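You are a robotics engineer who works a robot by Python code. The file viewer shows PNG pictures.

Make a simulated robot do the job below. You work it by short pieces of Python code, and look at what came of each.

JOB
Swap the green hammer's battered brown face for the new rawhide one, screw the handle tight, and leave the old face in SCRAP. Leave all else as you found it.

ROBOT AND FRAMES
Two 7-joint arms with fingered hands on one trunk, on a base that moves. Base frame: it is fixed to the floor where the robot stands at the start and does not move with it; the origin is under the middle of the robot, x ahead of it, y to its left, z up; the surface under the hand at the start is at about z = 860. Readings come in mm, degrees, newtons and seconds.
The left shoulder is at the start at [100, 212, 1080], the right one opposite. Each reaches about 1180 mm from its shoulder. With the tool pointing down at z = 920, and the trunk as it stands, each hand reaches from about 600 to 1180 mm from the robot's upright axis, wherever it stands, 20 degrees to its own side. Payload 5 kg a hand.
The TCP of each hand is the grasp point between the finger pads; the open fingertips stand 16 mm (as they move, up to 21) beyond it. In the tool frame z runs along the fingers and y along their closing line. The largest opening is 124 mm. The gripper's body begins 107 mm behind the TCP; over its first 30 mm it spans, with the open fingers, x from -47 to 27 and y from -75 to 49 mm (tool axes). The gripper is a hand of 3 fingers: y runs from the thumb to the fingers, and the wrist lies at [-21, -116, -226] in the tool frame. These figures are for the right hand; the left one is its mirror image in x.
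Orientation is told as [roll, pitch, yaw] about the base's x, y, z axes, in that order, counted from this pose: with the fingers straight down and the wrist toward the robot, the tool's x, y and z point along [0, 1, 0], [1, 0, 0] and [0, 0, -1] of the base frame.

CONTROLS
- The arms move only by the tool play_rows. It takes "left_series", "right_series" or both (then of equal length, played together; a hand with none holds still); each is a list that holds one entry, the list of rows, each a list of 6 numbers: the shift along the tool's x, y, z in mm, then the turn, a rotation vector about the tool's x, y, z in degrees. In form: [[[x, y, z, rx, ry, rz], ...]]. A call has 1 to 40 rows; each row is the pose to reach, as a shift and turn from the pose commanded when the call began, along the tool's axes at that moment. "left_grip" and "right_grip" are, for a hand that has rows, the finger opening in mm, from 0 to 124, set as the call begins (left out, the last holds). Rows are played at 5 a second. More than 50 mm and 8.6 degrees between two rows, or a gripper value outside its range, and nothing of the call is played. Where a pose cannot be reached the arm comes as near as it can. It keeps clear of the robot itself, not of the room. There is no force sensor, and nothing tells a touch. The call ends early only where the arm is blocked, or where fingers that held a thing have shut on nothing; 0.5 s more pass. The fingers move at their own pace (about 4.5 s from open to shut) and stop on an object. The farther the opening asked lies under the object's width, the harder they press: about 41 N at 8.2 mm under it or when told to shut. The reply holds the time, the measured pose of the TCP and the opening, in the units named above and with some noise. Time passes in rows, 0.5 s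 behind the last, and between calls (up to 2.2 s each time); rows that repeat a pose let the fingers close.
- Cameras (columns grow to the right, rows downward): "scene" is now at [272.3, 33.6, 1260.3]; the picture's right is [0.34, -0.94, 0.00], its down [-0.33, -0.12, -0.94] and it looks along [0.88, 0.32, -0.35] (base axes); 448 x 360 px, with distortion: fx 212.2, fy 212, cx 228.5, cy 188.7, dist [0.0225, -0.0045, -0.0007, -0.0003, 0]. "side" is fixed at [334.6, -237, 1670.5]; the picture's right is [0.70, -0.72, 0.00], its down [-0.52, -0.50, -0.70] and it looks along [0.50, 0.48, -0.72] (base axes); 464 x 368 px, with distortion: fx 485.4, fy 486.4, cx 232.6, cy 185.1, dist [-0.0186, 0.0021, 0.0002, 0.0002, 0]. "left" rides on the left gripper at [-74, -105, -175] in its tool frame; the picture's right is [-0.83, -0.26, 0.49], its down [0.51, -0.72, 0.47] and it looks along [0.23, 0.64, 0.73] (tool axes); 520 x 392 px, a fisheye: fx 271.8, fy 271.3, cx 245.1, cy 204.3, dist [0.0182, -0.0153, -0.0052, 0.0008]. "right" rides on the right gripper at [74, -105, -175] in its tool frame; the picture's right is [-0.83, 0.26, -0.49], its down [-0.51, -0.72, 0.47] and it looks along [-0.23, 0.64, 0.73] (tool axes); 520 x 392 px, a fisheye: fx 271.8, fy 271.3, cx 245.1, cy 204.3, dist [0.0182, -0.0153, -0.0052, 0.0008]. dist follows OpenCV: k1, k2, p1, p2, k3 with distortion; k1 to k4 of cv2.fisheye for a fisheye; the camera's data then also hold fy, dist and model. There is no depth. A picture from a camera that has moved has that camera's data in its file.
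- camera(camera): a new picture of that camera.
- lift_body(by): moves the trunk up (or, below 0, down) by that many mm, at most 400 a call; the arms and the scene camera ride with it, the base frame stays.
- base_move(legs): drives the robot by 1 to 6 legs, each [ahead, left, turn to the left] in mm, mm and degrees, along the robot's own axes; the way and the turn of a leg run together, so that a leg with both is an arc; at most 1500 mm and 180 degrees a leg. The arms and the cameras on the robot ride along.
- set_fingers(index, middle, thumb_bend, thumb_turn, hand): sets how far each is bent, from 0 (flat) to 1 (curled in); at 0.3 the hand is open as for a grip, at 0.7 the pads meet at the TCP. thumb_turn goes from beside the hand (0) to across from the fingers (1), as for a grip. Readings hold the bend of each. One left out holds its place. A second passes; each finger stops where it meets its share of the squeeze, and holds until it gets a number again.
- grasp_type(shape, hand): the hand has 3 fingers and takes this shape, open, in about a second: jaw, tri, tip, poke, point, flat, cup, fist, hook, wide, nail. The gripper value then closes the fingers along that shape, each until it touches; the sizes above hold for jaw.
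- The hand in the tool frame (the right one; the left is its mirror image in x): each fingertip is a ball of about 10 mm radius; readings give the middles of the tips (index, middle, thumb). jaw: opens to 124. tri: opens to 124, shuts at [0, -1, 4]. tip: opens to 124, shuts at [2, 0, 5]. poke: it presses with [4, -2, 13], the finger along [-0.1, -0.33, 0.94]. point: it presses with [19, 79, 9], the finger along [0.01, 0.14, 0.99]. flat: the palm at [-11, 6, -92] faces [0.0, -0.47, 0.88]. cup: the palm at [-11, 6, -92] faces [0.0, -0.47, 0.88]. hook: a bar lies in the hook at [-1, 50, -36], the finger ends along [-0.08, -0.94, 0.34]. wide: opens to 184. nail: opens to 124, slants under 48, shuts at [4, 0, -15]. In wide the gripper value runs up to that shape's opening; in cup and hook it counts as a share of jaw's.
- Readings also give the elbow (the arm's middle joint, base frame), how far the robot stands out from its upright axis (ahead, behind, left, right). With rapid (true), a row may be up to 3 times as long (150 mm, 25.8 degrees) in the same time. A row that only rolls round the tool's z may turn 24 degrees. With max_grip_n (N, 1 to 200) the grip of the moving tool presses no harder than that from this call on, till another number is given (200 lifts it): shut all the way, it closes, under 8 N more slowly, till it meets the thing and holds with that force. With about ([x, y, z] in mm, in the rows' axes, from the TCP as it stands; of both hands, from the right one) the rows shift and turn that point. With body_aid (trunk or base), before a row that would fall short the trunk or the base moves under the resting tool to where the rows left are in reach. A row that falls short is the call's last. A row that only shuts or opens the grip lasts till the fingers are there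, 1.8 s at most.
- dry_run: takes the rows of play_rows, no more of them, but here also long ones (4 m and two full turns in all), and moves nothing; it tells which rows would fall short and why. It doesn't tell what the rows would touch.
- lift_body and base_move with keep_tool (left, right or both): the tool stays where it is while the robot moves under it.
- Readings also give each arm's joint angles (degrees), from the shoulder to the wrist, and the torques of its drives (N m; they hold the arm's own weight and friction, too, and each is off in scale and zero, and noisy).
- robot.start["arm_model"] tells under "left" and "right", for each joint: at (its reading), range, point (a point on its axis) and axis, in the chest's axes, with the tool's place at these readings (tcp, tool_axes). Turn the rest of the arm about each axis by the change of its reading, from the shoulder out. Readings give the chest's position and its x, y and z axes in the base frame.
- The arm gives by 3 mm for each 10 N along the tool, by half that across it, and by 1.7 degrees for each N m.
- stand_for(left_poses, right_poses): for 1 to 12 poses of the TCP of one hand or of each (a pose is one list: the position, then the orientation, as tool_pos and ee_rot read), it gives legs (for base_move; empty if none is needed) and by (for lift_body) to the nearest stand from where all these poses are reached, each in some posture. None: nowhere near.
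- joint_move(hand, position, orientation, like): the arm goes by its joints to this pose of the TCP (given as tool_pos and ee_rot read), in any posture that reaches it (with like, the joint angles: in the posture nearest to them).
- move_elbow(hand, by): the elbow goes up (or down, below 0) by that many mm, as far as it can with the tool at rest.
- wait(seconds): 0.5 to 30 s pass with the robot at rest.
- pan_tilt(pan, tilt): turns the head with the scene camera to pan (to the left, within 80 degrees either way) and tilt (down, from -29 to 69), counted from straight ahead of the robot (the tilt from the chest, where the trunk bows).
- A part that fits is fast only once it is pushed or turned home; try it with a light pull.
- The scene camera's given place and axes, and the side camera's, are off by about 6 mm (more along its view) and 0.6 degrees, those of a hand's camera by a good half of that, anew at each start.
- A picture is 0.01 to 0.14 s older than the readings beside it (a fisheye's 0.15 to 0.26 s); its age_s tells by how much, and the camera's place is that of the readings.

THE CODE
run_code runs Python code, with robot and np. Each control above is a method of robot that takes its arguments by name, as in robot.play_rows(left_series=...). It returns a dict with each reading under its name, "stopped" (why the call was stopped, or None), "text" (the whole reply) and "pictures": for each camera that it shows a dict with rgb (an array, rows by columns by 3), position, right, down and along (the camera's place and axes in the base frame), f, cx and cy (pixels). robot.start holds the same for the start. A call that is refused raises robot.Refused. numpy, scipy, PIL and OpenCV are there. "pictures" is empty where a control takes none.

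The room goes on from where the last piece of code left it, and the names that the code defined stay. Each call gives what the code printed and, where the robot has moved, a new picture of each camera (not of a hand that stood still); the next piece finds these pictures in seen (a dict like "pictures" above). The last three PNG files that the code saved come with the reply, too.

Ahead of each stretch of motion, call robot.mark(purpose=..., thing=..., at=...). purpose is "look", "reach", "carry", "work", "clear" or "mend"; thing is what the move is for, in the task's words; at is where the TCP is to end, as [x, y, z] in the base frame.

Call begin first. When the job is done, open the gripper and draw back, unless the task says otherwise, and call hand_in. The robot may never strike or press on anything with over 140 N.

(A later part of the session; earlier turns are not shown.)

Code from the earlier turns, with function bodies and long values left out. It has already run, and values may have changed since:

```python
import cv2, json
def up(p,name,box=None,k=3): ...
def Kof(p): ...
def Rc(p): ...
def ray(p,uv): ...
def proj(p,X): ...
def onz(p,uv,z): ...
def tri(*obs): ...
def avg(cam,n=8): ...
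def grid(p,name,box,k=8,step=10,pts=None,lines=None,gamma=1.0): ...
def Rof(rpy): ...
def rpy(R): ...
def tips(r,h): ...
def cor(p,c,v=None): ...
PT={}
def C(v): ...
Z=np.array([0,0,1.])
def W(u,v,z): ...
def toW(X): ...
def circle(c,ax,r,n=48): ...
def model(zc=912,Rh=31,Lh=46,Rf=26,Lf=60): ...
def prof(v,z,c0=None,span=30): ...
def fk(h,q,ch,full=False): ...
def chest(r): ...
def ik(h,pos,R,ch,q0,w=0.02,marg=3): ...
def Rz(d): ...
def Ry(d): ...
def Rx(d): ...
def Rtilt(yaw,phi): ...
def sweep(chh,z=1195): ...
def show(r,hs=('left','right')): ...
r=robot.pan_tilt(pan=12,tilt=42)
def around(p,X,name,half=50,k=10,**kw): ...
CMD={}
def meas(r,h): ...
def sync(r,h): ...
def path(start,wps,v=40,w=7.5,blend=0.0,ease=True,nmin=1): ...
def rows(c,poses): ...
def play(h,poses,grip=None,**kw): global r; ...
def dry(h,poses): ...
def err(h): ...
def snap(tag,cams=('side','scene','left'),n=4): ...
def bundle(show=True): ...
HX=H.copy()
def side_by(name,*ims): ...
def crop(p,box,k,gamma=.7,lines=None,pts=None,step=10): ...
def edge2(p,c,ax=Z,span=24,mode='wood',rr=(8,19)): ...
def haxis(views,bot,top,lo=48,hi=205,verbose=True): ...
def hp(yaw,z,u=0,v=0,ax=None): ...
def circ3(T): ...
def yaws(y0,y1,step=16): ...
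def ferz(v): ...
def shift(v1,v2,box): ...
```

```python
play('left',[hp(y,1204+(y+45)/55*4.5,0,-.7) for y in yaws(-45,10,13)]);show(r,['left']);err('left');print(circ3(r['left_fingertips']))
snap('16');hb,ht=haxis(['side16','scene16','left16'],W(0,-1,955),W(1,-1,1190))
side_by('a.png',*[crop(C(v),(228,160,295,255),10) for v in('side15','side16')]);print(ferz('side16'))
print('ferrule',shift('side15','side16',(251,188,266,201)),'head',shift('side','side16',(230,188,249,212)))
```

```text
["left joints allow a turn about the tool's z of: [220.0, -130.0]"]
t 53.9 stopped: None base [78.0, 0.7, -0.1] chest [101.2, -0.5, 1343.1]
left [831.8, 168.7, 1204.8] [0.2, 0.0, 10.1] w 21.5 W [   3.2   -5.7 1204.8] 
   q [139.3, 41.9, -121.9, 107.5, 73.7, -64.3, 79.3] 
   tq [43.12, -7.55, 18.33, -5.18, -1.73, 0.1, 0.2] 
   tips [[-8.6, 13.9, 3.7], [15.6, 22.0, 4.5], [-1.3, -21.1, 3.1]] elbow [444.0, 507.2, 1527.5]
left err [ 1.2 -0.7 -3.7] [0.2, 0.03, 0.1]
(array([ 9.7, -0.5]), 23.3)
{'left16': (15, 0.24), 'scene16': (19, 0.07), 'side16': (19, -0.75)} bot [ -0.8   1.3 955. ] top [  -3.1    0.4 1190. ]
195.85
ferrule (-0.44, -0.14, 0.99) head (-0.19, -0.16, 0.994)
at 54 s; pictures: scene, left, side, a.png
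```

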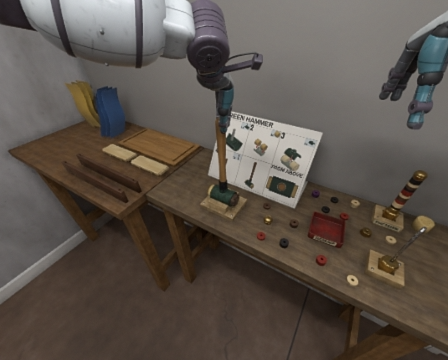

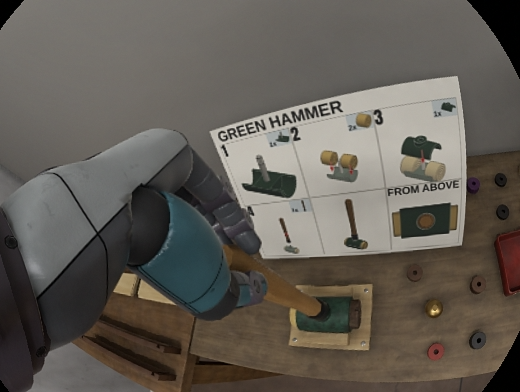

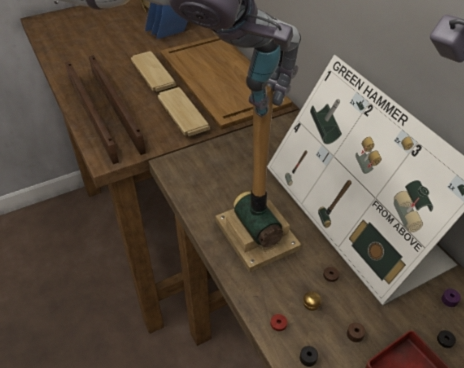

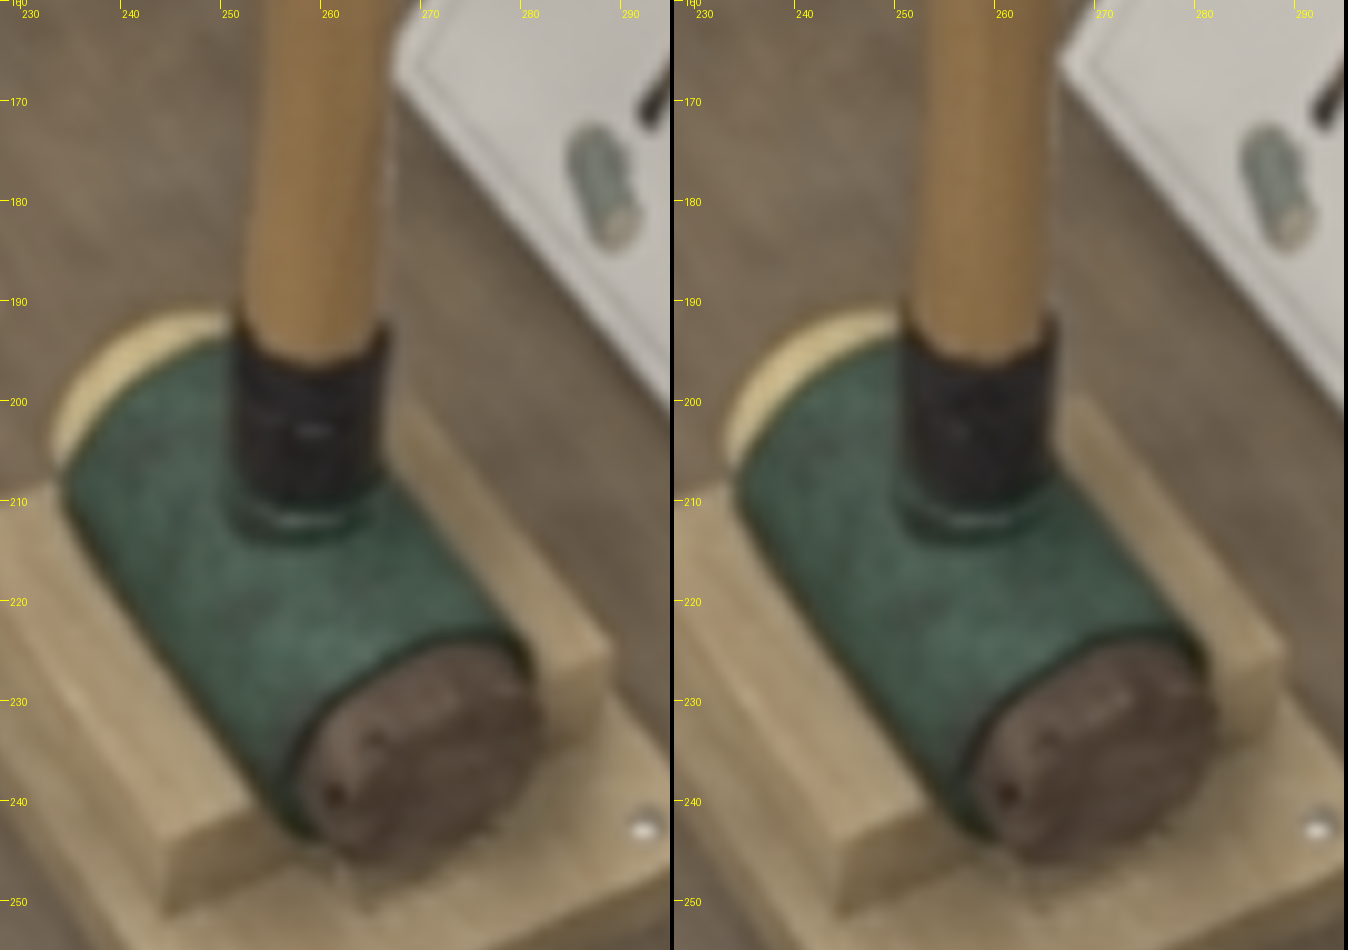

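```python
ys=yaws(10,128)
play('left',[hp(y,np.interp(y,[10,45,128],[1208.5,1206,1206.5]),0,-.7,ax=np.array([np.interp(y,[10,60],[5,6.8]),.4,0])) for y in ys]);show(r,['left']);err('left');print(circ3(r['left_fingertips']))
snap('17');hb,ht=haxis(['side17','scene17','left17'],W(0,-1,955),W(1,-1,1190))
side_by('a.png',*[crop(C(v),(228,160,295,255),10) for v in('side16','side17')]);print(ferz('side17'))
print('ferrule',shift('side16','side17',(251,188,266,201)),'head',shift('side','side17',(230,188,249,212)),shift('side','side17',(255,220,283,240)))
side_by('b.png',*[crop(C(v),(205,215,340,325),5) for v in('left14','left17')])
```

```text
["left joints allow a turn about the tool's z of: [330.0, -10.0]"]
t 56.5 stopped: None base [78.1, 0.8, -0.1] chest [101.8, 0.6, 1339.9]
left [837.5, 179.9, 1205.7] [0.0, -0.2, 127.8] w 20.6 W [   5.2    6.7 1205.7] 
   q [134.1, 17.8, -127.5, 71.8, 117.3, -110.8, 167.7] 
   tq [49.77, -3.04, 14.64, -6.13, -0.21, -0.64, 0.2] 
   tips [[-8.9, 13.7, 4.0], [16.5, 23.3, 5.3], [-0.2, -20.0, 3.2]] elbow [543.1, 331.2, 1532.2]
left err [ 1.6  1.6 -0.8] [0.16, 0.12, -0.2]
(array([10.5,  0.7]), 23.3)
{'left17': (17, 0.27), 'scene17': (18, 0.64), 'side17': (17, -0.06)} bot [ -0.8  -0.5 955. ] top [  -3.6   -2.9 1190. ]
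196.22
ferrule (0.11, 0.49, 0.989) head (-0.06, -0.07, 0.998) (0.05, 0.01, 0.993)
at 56 s; pictures: scene, left, side, a.png, b.png
```

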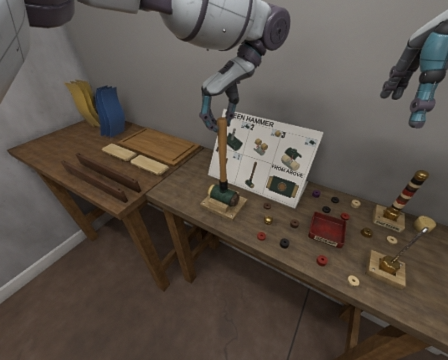

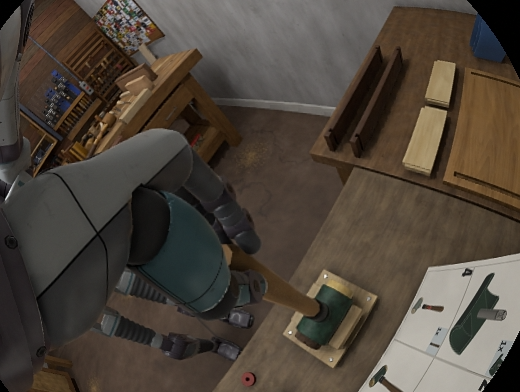

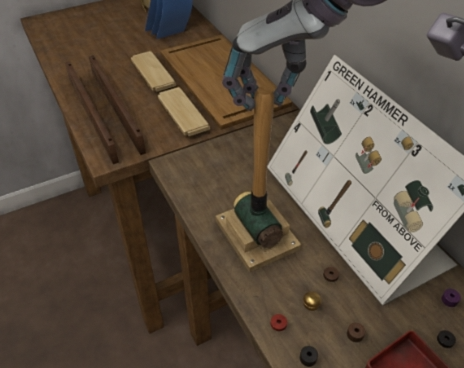

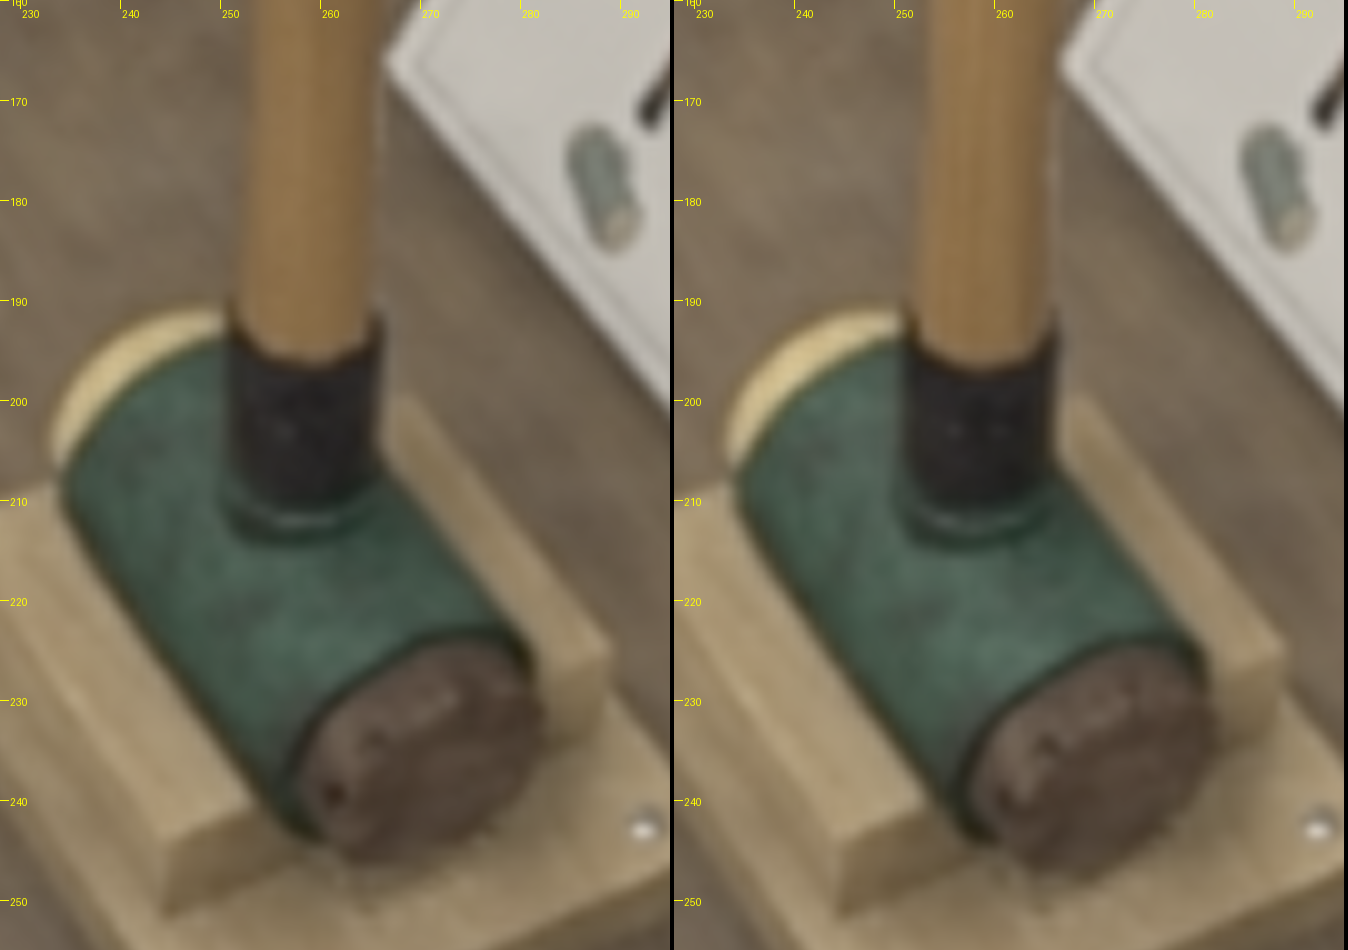

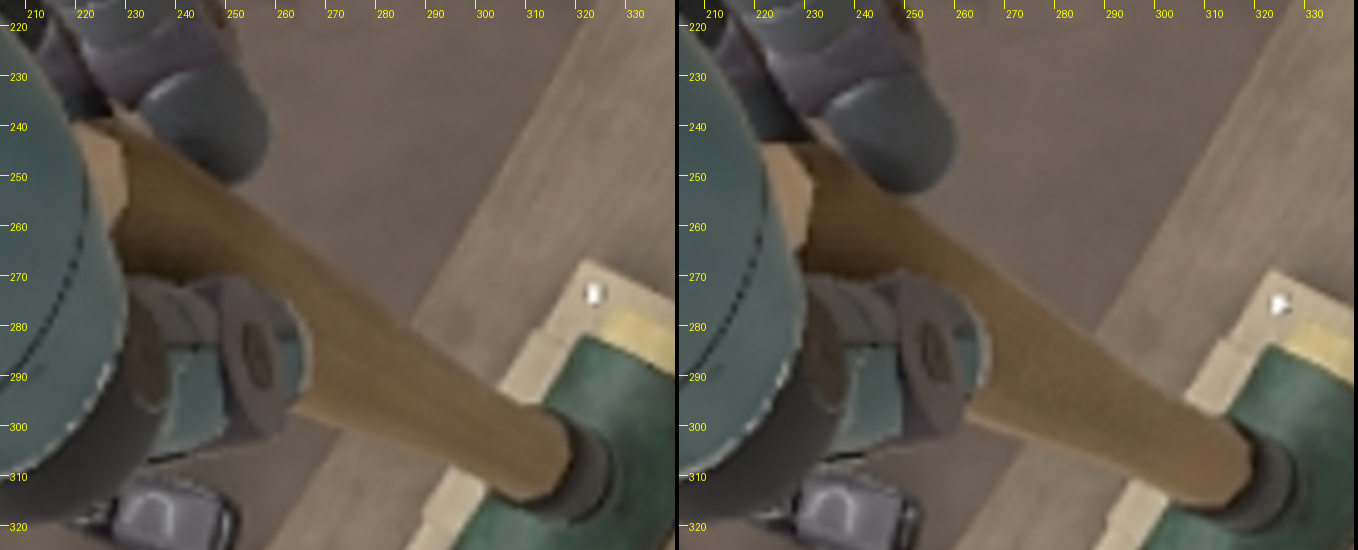

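```python
robot.mark(purpose='work',thing="light pull on the green hammer's handle",at=hp(128,1211)[0].tolist())
play('left',[hp(128,1209,0,-.7,ax=np.array([8,.4,0])),hp(128,1211.5,0,-.7,ax=np.array([9,.4,0]))]);show(r,['left']);err('left')
snap('18');hb,ht=haxis(['side18','scene18','left18'],W(0,-1,955),W(1,-1,1190))
side_by('a.png',*[crop(C(v),(228,180,295,255),10) for v in('side17','side18')]);print(ferz('side18'))
print('ferrule',shift('side17','side18',(251,188,266,201)),'head',shift('side','side18',(230,188,249,212)),shift('side','side18',(255,220,283,240)))
```

```text
["left joints allow a turn about the tool's z of: [330.0, -10.0]"]
t 57.4 stopped: None base [78.1, 0.8, -0.1] chest [102.9, 0.5, 1339.9]
left [839.3, 179.7, 1207.7] [0.0, -0.1, 127.8] w 20.0 W [   7.     7.1 1207.7] 
   q [134.2, 17.8, -127.4, 71.6, 117.2, -110.9, 167.4] 
   tq [57.53, -1.35, 16.1, -7.5, -0.79, -2.0, 0.33] 
   tips [[-8.9, 13.7, 4.0], [16.5, 23.3, 5.3], [-1.3, -20.3, 2.1]] elbow [543.5, 329.4, 1528.9]
left err [ 1.6  0.  -3.8] [0.08, 0.06, -0.2]
{'left18': (17, 0.22), 'side18': (18, -0.1), 'scene18': (19, 0.59)} bot [ -0.8   0.1 955. ] top [  -2.7   -4.1 1190. ]
196.01
ferrule (0.23, -0.2, 0.998) head (-0.06, -0.05, 0.998) (0.06, -0.08, 0.992)
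at 57 s; pictures: scene, side, a.png
```

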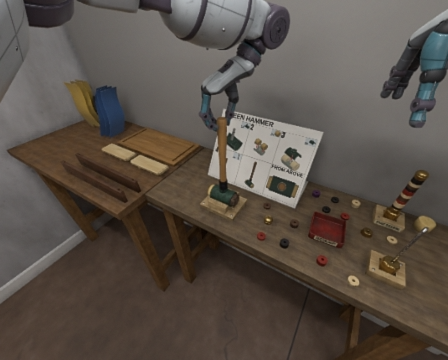

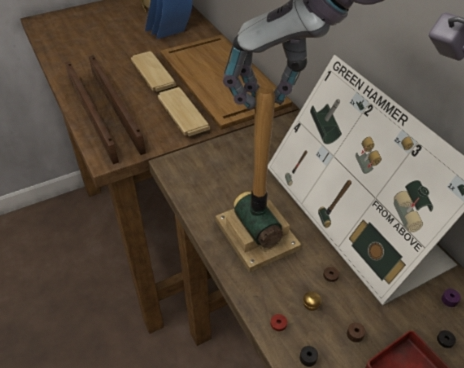

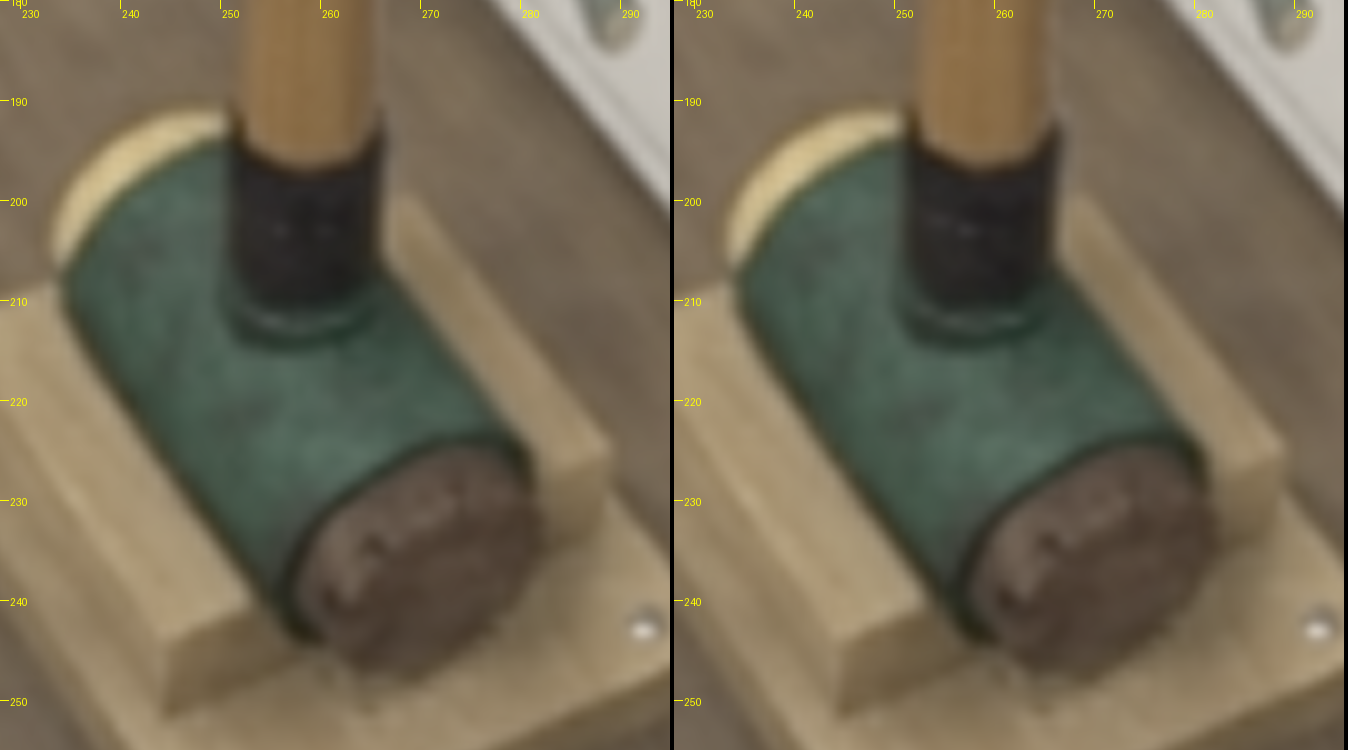

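```python
robot.mark(purpose='work',thing="unscrew the green hammer's handle",at=hp(-165,1188)[0].tolist())
AX=np.array([2.8,0.5,0.])
a9=np.array([9,.4,0])
play('left',[hp(128,1208,0,-.7,ax=a9),hp(128,1206,0,-.7,ax=a9)],grip=48)
play('left',[hp(126,1203,0,-.7,ax=np.array([7,.4,0])),hp(120,1195,0,-.7,ax=np.array([4,.4,0])),hp(112,1188,0,-.7)]+[hp(y,1188,0,-.7) for y in yaws(119,-165,21)[1:]]);err('left')
snap('19');hb,ht=haxis(['side19','scene19','left19'],W(0,-1,953),W(0,-1,1184))
p,R=meas(r,'left');print('handle in tool',R.T@(ht-p))
around(C('left19'),HX+Z*1150,'a.png',90,6,pts=list(tips(r,'left'))+[PT[n] for n in('sNL','sNR','sFL','sFR')],lines=[circle(W(0,-.7,1222),Z,11),circle(W(0,-.7,1184),Z,15.5)],gamma=.7)
```

```text
["left joints allow a turn about the tool's z of: [330.0, -10.0]"]
["left joints allow a turn about the tool's z of: [40.0, -300.0]"]
left err [ 0.1 -1.1 -2.1] [0.07, 0.12, 0.1]
{'side19': (16, -1.08), 'scene19': (20, 0.11), 'left19': (20, -0.19)} bot [ -3.7  -2.1 953. ] top [  -1.6   -1.  1184. ]
handle in tool [1.1 1.8 1.9]
at 63 s; pictures: scene, left, side, a.png
```

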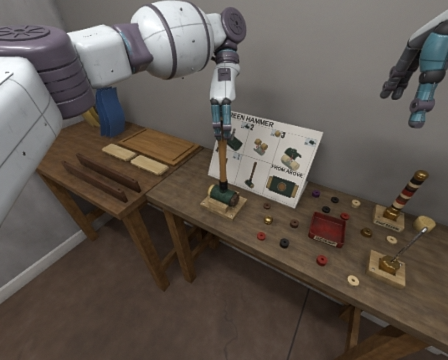

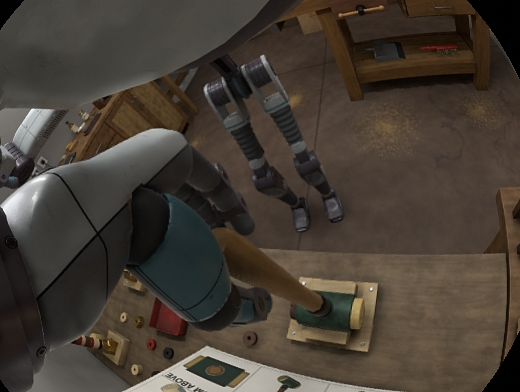

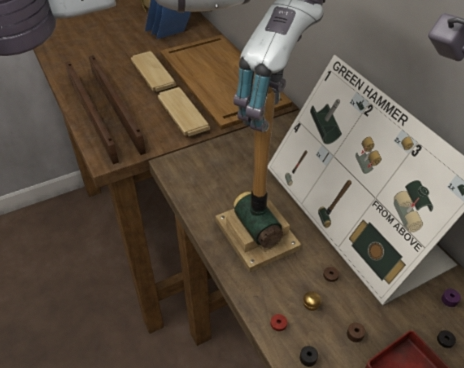

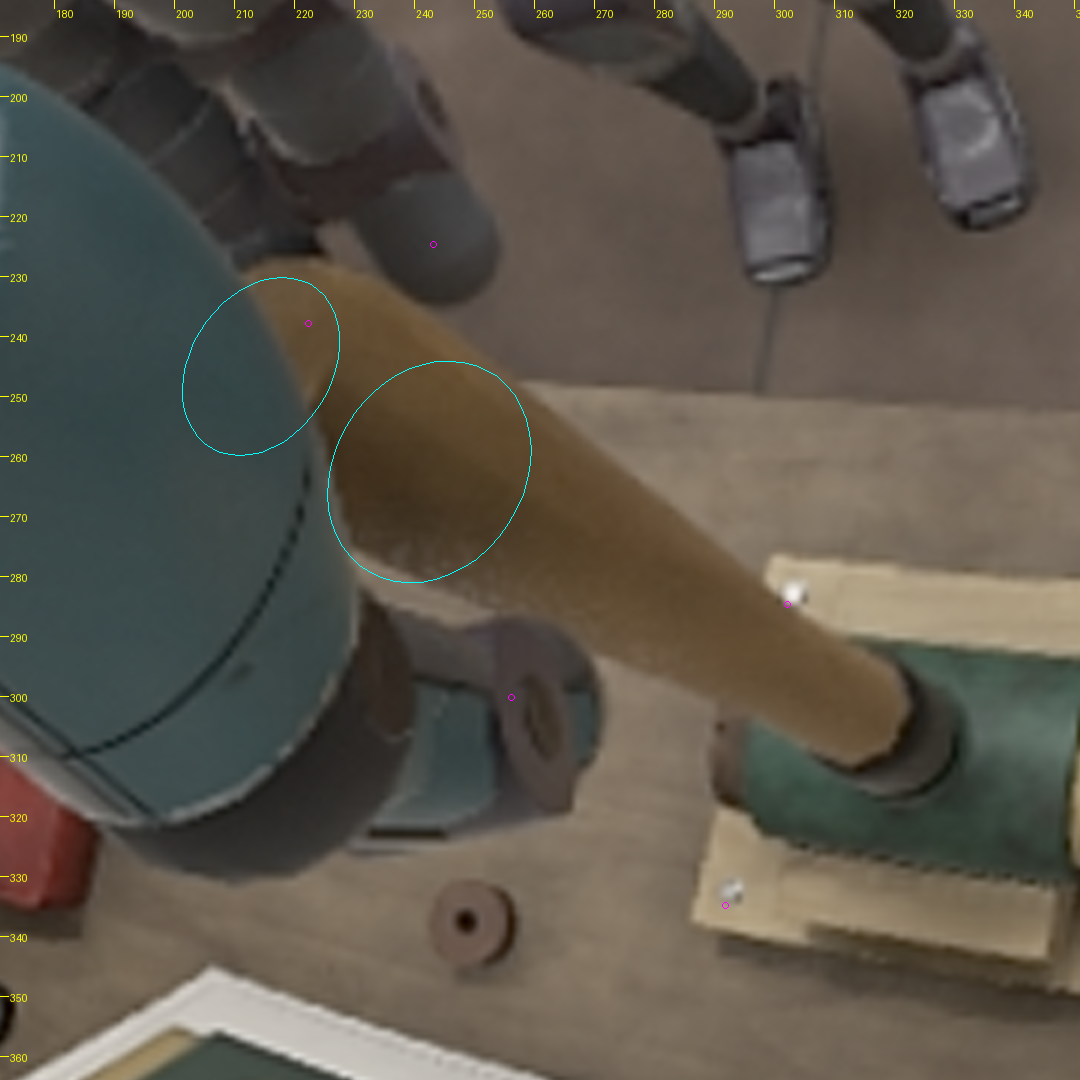

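```python
play('left',[CMD['left']],grip=17);print(r['left_width'],r['left_fingertips'],circ3(r['left_fingertips']));err('left')
if 18<r['left_width']<28:
    play('left',[hp(y,np.interp(y,[-165,-50,15],[1188,1189,1193]),0,-.7) for y in yaws(-165,15)]);show(r,['left']);err('left');print(circ3(r['left_fingertips']))
snap('20');hb,ht=haxis(['side20','scene20','left20'],W(0,-1,954),W(0,-1,1187))
side_by('a.png',*[crop(C(v),(228,160,295,255),10) for v in('side19','side20')]);print(ferz('side20'))
print('ferrule',shift('side19','side20',(251,188,266,201)),'head',shift('side','side20',(230,188,249,212)),shift('side','side20',(255,220,283,240)))
```

```text
["left joints allow a turn about the tool's z of: [40.0, -300.0]"]
22.5 [[-10.3, 21.5, 3.8], [16.1, 18.3, 4.1], [-0.4, -21.1, 3.0]] (array([0.7, 1.6]), 22.7)
left err [ 1.  -0.7 -0.8] [0.26, 0.17, 0.1]
["left joints allow a turn about the tool's z of: [220.0, -120.0]"]
t 67.8 stopped: None base [78.1, 0.8, -0.1] chest [103.3, 1.1, 1341.0]
left [831.7, 171.0, 1188.4] [-0.2, 0.3, 14.7] w 22.1 W [   2.4   -3.6 1188.4] 
   q [137.9, 41.7, -120.8, 107.8, 71.8, -67.6, 84.6] 
   tq [49.16, -6.78, 22.77, -6.4, -2.59, 0.27, 0.24] 
   tips [[-9.7, 20.1, 4.3], [15.6, 18.7, 4.6], [-0.4, -21.1, 3.0]] elbow [452.4, 506.8, 1517.8]
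left err [ 1.1 -0.6 -4.6] [-0.27, 0.24, -0.3]
(array([1.9, 1.1]), 22.3)
{'side20': (18, -1.38), 'left20': (17, 0.16), 'scene20': (20, 0.09)} bot [ -3.   -2.7 954. ] top [   0.5   -2.4 1187. ]
195.54
ferrule (0.5, -0.51, 0.992) head (-0.07, -0.02, 0.997) (-0.02, -0.06, 0.971)
at 68 s; pictures: scene, left, side, a.png
```

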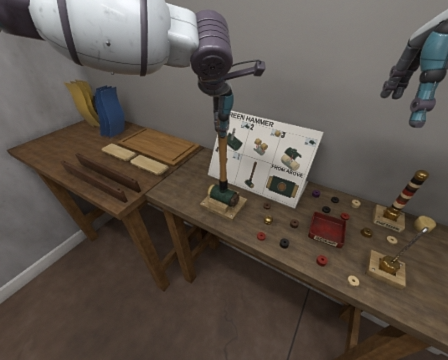

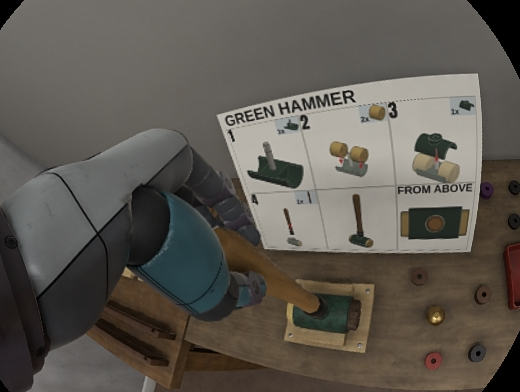

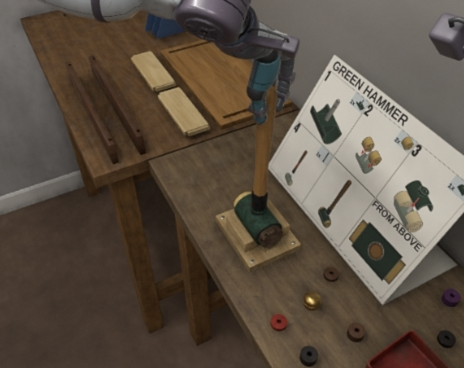

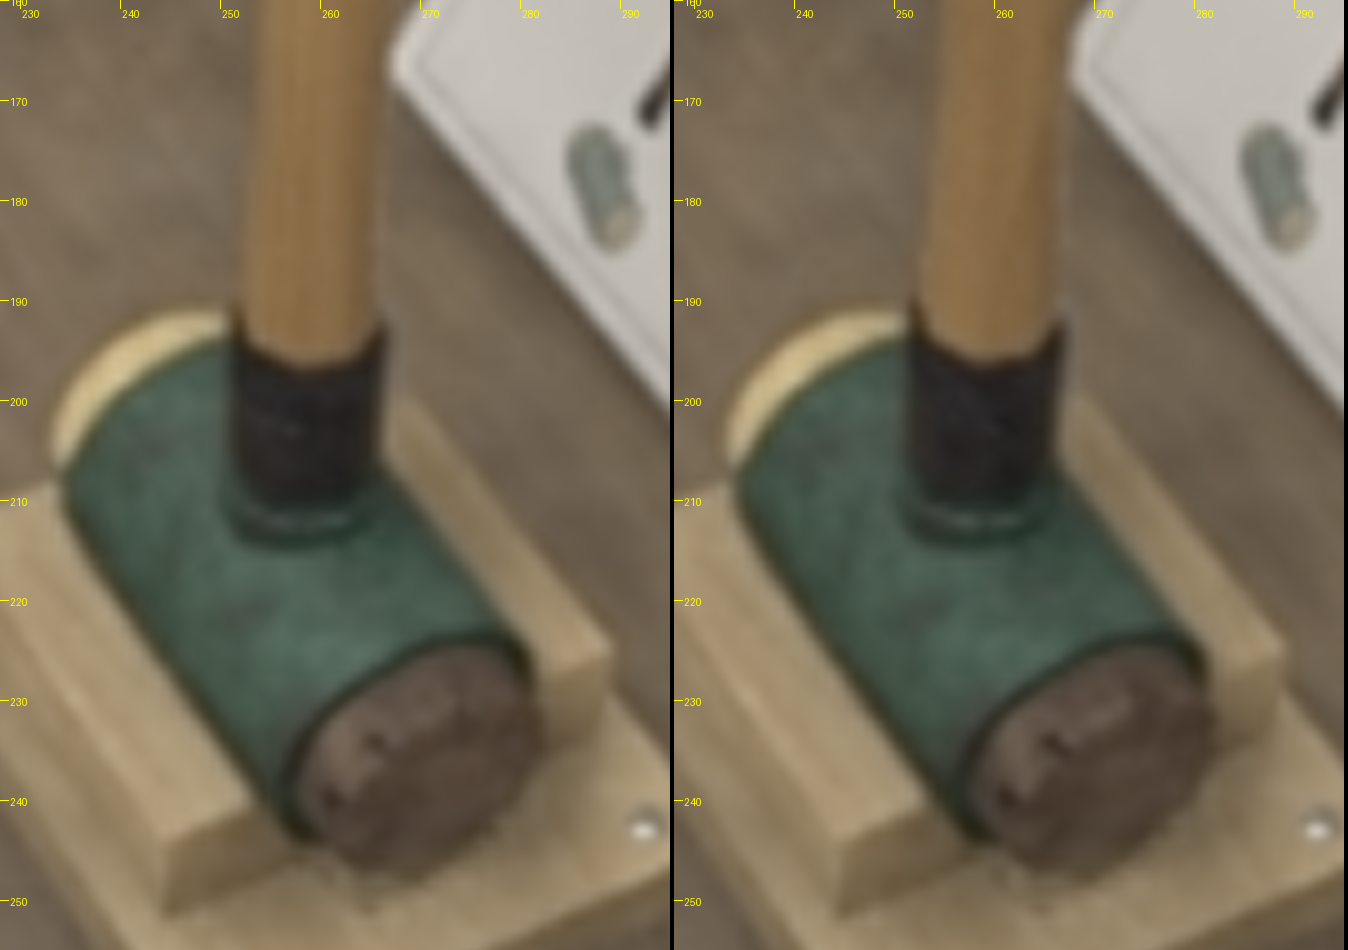

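```python
def chk(tag,prev):
    snap(tag);hb,ht=haxis(['side'+tag,'scene'+tag,'left'+tag],W(0,-1,954),W(0,-1,1187))
    side_by('a.png',*[crop(C(v),(228,180,295,255),8) for v in('side'+prev,'side'+tag)]);print('ferz',ferz('side'+tag))
    try: print('ferrule',shift('side'+prev,'side'+tag,(251,188,266,201)),'head',shift('side','side'+tag,(230,188,249,212)),shift('side','side'+tag,(255,220,283,240)))
    except Exception as e: print('no match')
play('left',[hp(y,np.interp(y,[15,128],[1193,1194]),0,-.7) for y in yaws(15,128)]);show(r,['left']);err('left');print(circ3(r['left_fingertips']))
chk('21','20')
```

```text
["left joints allow a turn about the tool's z of: [330.0, -10.0]"]
t 70.2 stopped: None base [78.1, 0.8, -0.1] chest [103.7, 0.9, 1340.6]
left [833.4, 175.7, 1189.5] [0.0, -0.1, 127.7] w 22.1 W [   2.6    1.4 1189.5] 
   q [133.8, 17.5, -128.4, 73.0, 117.8, -109.1, 168.7] 
   tq [58.76, 0.28, 16.43, -8.11, -1.26, -2.45, 0.44] 
   tips [[-7.9, 21.0, 3.8], [15.6, 18.7, 4.6], [0.1, -21.8, 2.9]] elbow [540.9, 332.2, 1528.3]
left err [ 0.6 -0.1 -4.5] [0.08, 0.06, -0.3]
(array([2. , 0.7]), 22.6)
{'left21': (15, -0.01), 'scene21': (17, 0.18), 'side21': (18, -0.01)} bot [ -0.1  -0.3 954. ] top [   0.6   -0.3 1187. ]
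ferz 195.52
ferrule (-0.31, -0.27, 0.988) head (-0.1, -0.09, 0.997) (0.06, -0.32, 0.988)
at 70 s; pictures: scene, left, side, a.png
```

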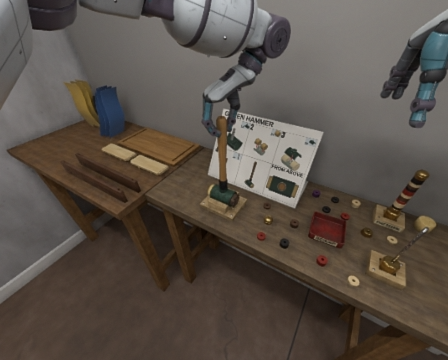

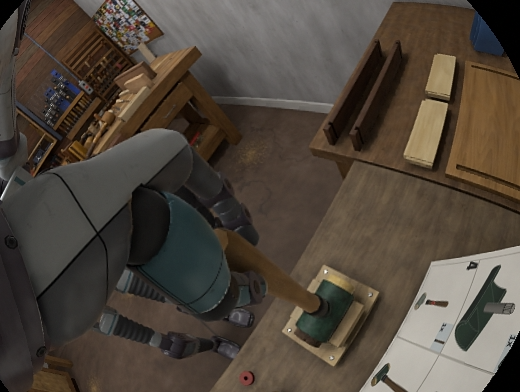

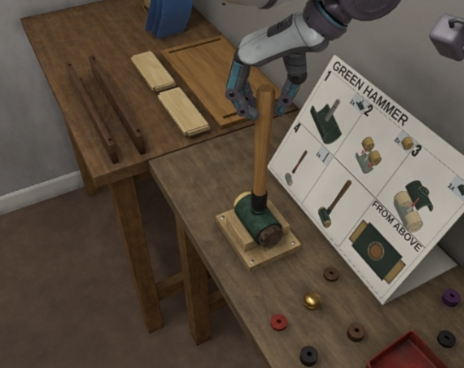

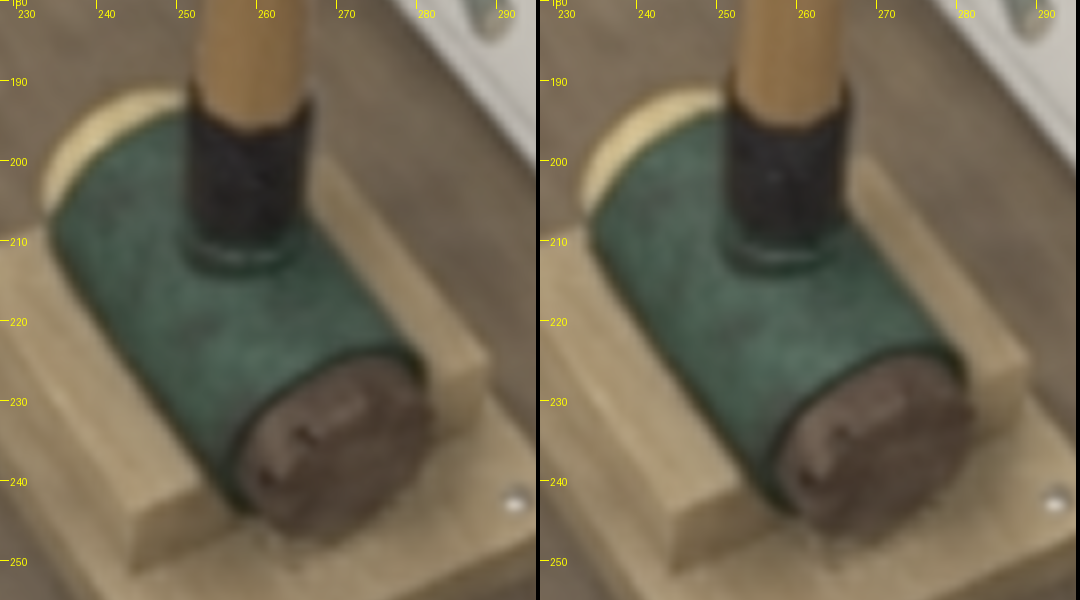

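```python
TL=tri((C('side'),(334.5,54.5)),(C('s1'),(20,104)))[0]
e1=PT['shR']-PT['shL'];e1/=np.linalg.norm(e1);e2=PT['shL']-TL;e2-=e1*(e2@e1);e2/=np.linalg.norm(e2)
def flat(v,o,e1,e2,x0,x1,y0,y1,k=4,gamma=.7):
    p=C(v);xs,ys=np.meshgrid(np.arange(x0,x1,1/k),np.arange(y0,y1,1/k));X=o+xs[...,None]*e1+ys[...,None]*e2
    u=proj(p,X.reshape(-1,3)).astype(np.float32).reshape(*xs.shape,2)
    im=cv2.remap(p['rgbf'],u[...,0].copy(),u[...,1].copy(),cv2.INTER_CUBIC);return (255*(np.clip(im,0,255)/255)**gamma).astype(np.uint8)
side_by('a.png',*[flat(v,TL,e1,e2,0,150,30,180) for v in('side','left13')])
side_by('b.png',*[flat(v,TL,e1,e2,140,425,30,180) for v in('side',)])
```

```text
at 70 s; pictures: a.png, b.png
```

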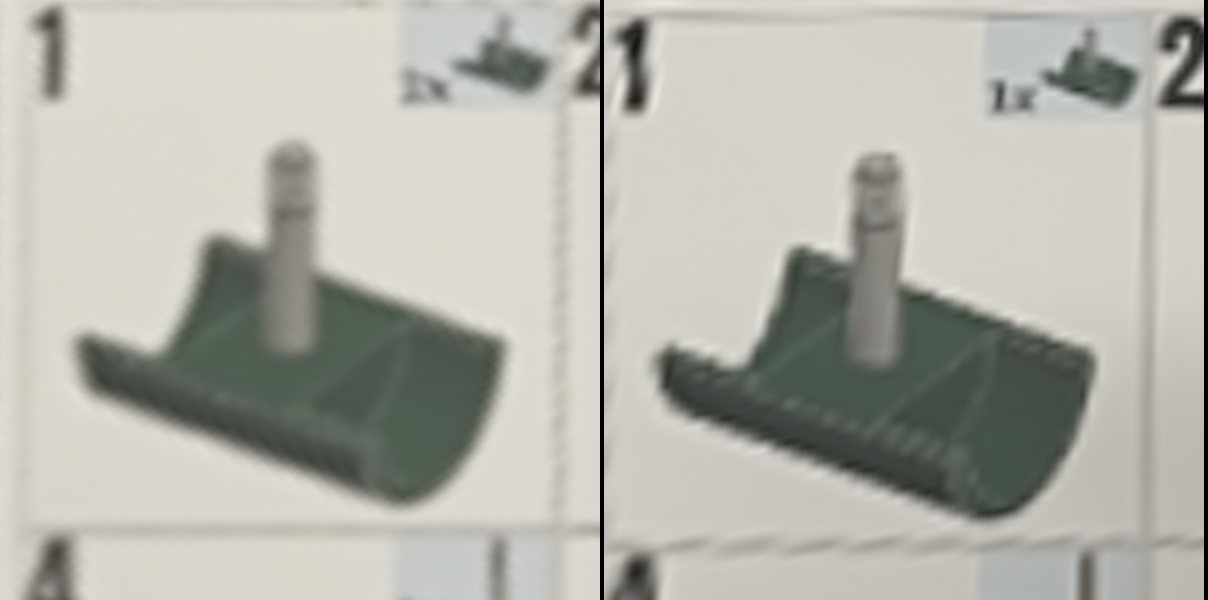

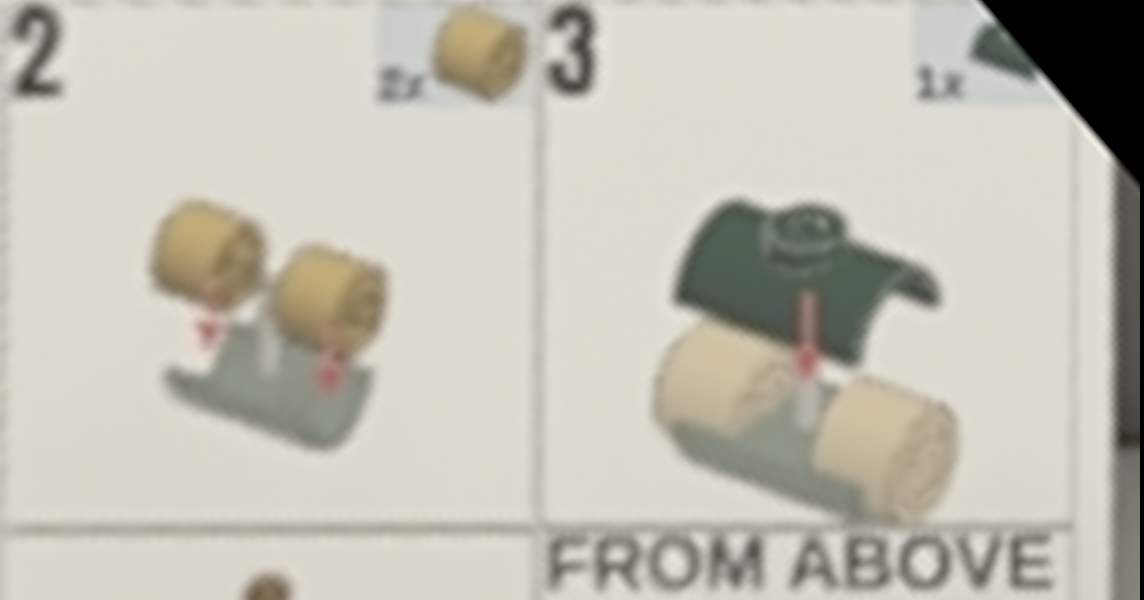

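```python
def unscrew(z0):
    robot.mark(purpose='work',thing="unscrew the green hammer's handle",at=hp(128,z0+5.5)[0].tolist())
    play('left',[hp(128,z0+1,0,-.7),hp(128,z0,0,-.7)],grip=46)
    play('left',[hp(y,z0,0,-.7) for y in yaws(128,-172,22)]);err('left')
    play('left',[CMD['left']],grip=17);c,rad=circ3(r['left_fingertips']);print(r['left_width'],r['left_fingertips'],c,rad);err('left')
    if 18<r['left_width']<28 and -3<c[0]<8:
        play('left',[hp(y,z0+np.interp(y,[-172,40,128],[0,1.5,5.5]),0,-.7) for y in yaws(-172,128,19)]);show(r,['left']);err('left');print(circ3(r['left_fingertips']))
unscrew(1189.5);chk('22','21')
```

```text
["left joints allow a turn about the tool's z of: [330.0, -10.0]"]
["left joints allow a turn about the tool's z of: [40.0, -310.0]"]
left err [-0.3 -0.5 -0.6] [0.09, 0.11, -0.1]
["left joints allow a turn about the tool's z of: [40.0, -310.0]"]
20.8 [[-8.4, 22.0, 5.0], [15.8, 20.2, 5.2], [0.7, -21.1, 2.8]] [2.3 1.7] 22.9
left err [ 1.7 -0.5 -1.6] [0.17, 0.23, -0.0]
["left joints allow a turn about the tool's z of: [330.0, -10.0]"]
t 81.3 stopped: None base [78.0, 0.8, -0.1] chest [103.2, -0.0, 1340.6]
left [834.7, 174.7, 1189.1] [0.1, -0.4, 128.0] w 21.4 W [   4.1    0.9 1189.1] 
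   q [133.3, 17.3, -128.6, 72.3, 118.0, -109.4, 168.4] 
   tq [58.41, 0.32, 15.4, -8.06, -1.0, -2.19, 0.34] 
   tips [[-8.3, 20.1, 5.2], [15.3, 20.3, 3.8], [1.8, -22.7, 3.4]] elbow [546.0, 328.8, 1528.2]
left err [ 1.9 -1.1 -5.9] [0.25, 0.33, 0.0]
(array([3.7, 0.3]), 23.1)
{'side22': (18, -0.17), 'scene22': (19, 1.16), 'left22': (16, 0.13)} bot [ -2.5  -3.4 954. ] top [  -0.5   -2.4 1187. ]
ferz 194.98
ferrule (0.07, -0.34, 0.988) head (-0.11, -0.04, 0.998) (0.04, -0.19, 0.99)
at 81 s; pictures: scene, side, a.png
```

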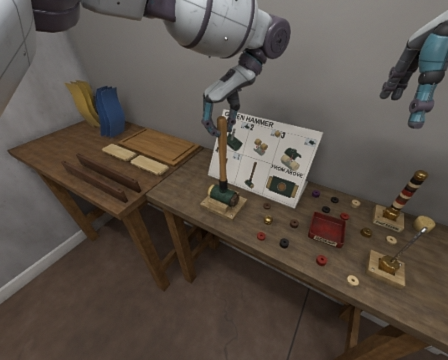

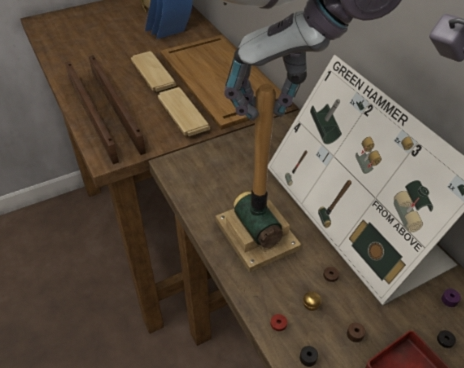

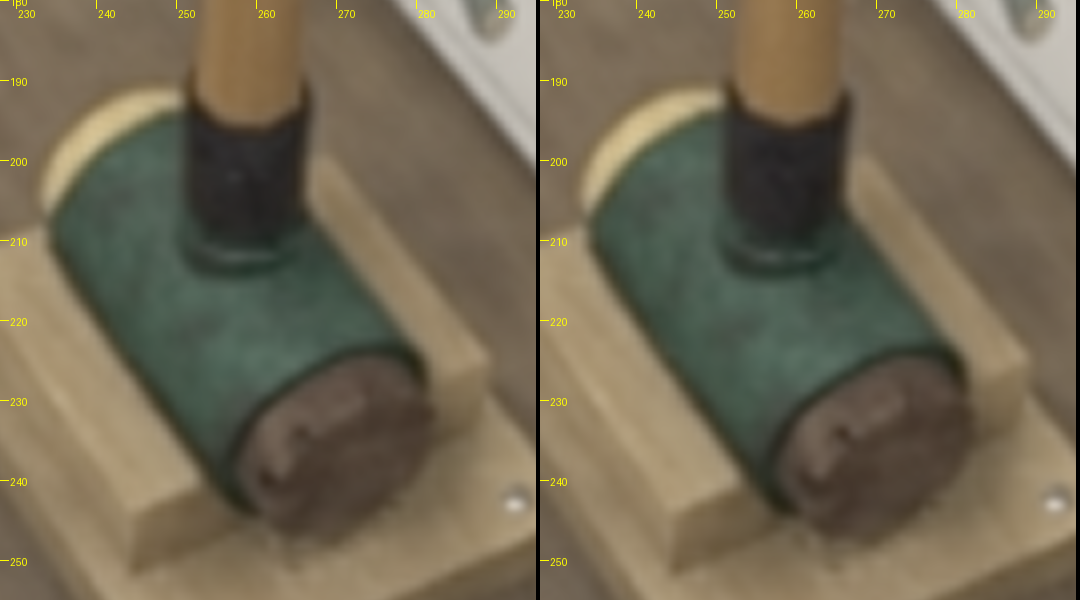

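```python
unscrew(1191);chk('23','22')
```

```text
["left joints allow a turn about the tool's z of: [330.0, -10.0]"]
["left joints allow a turn about the tool's z of: [30.0, -310.0]"]
left err [ 0.7 -0.3 -1.3] [-0.03, 0.2, 0.1]
["left joints allow a turn about the tool's z of: [30.0, -310.0]"]
23.3 [[-8.9, 20.7, 4.6], [14.8, 20.3, 4.5], [-1.1, -20.0, 3.5]] [2.6 1.8] 22.1
left err [-0.2  0.6 -1.2] [0.06, 0.31, 0.2]
["left joints allow a turn about the tool's z of: [330.0, -10.0]"]
t 92.3 stopped: None base [78.1, 0.8, -0.1] chest [102.6, 0.4, 1341.1]
left [833.0, 175.4, 1194.9] [0.1, 0.0, 128.2] w 22.6 W [   2.3    1.  1194.9] 
   q [133.3, 17.7, -127.6, 72.5, 117.6, -110.0, 168.9] 
   tq [50.8, -1.49, 13.7, -7.07, -0.66, -1.37, 0.24] 
   tips [[-8.5, 20.8, 4.0], [14.9, 21.0, 3.9], [-0.6, -21.1, 2.9]] elbow [543.5, 331.0, 1528.4]
left err [ 0.2 -0.4 -1.6] [-0.06, 0.08, 0.2]
(array([3.4, 1.3]), 22.8)
{'left23': (15, 0.03), 'side23': (18, -0.11), 'scene23': (19, 0.36)} bot [ -0.9  -1.9 954. ] top [  -0.6    0.1 1187. ]
ferz 192.87
ferrule (0.17, -2.27, 0.984) head (-0.08, -0.09, 0.998) (0.02, -0.15, 0.99)
at 92 s; pictures: scene, left, side, a.png
```

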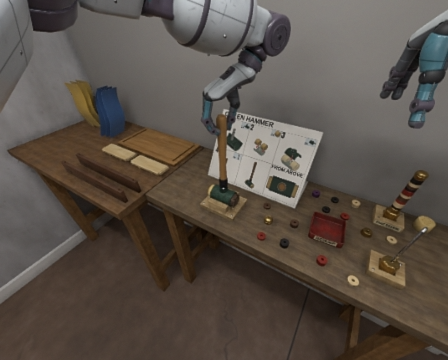

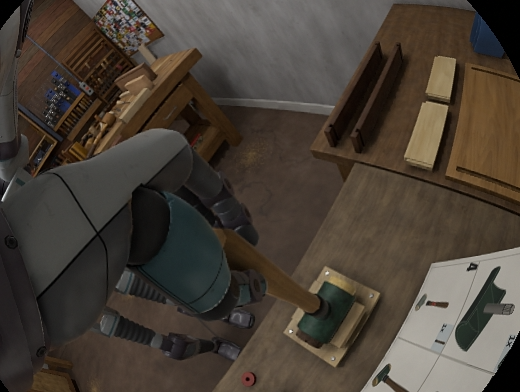

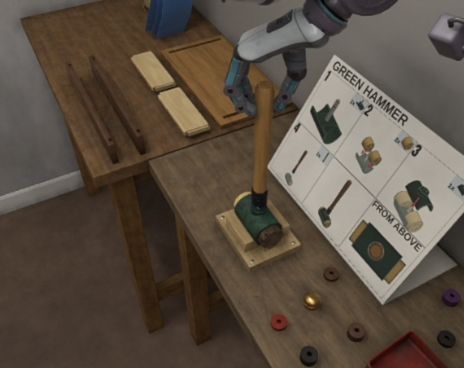

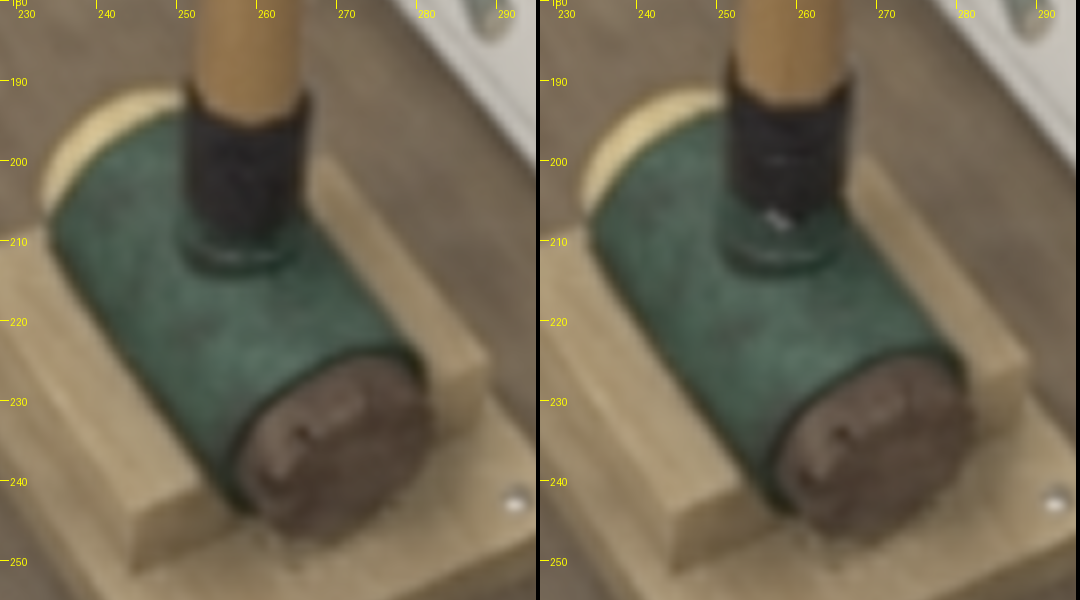

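```python
robot.mark(purpose='carry',thing="green hammer's handle, off the stud and aside",at=hp(-55,1215,-130,400)[0].tolist())
play('left',path(CMD['left'],[hp(128,1232,0,-.7)],v=9));show(r,['left']);err('left')
snap('24',n=6);hb,ht=haxis(['side24','scene24','left24'],W(0,-1,997),W(0,-1,1227))
side_by('a.png',crop(C('side24'),(228,165,295,255),10),crop(C('left24'),(285,270,375,360),8))
side_by('b.png',*[crop(C(v),(205,215,340,325),5) for v in('left23','left24')])
```

```text
["left joints allow a turn about the tool's z of: [330.0, -10.0]"]
t 93.8 stopped: None base [78.1, 0.8, -0.1] chest [102.2, 0.1, 1340.9]
left [834.4, 175.8, 1231.0] [0.2, -0.1, 128.1] w 22.6 W [   3.5    1.8 1231. ] 
   q [135.5, 17.2, -127.5, 70.9, 118.6, -112.3, 167.1] 
   tq [52.08, -0.18, 13.84, -7.6, -0.66, -1.52, 0.31] 
   tips [[-8.5, 20.8, 4.0], [14.9, 21.0, 3.9], [-0.6, -21.1, 2.9]] elbow [539.0, 324.9, 1542.4]
left err [ 1.6  0.  -1. ] [-0.04, 0.22, 0.1]
{'side24': (13, -0.19), 'left24': (15, 0.07), 'scene24': (19, 0.2)} bot [  3.    1.1 997. ] top [  -0.8   -1.3 1227. ]
at 94 s; pictures: scene, left, side, a.png, b.png
```

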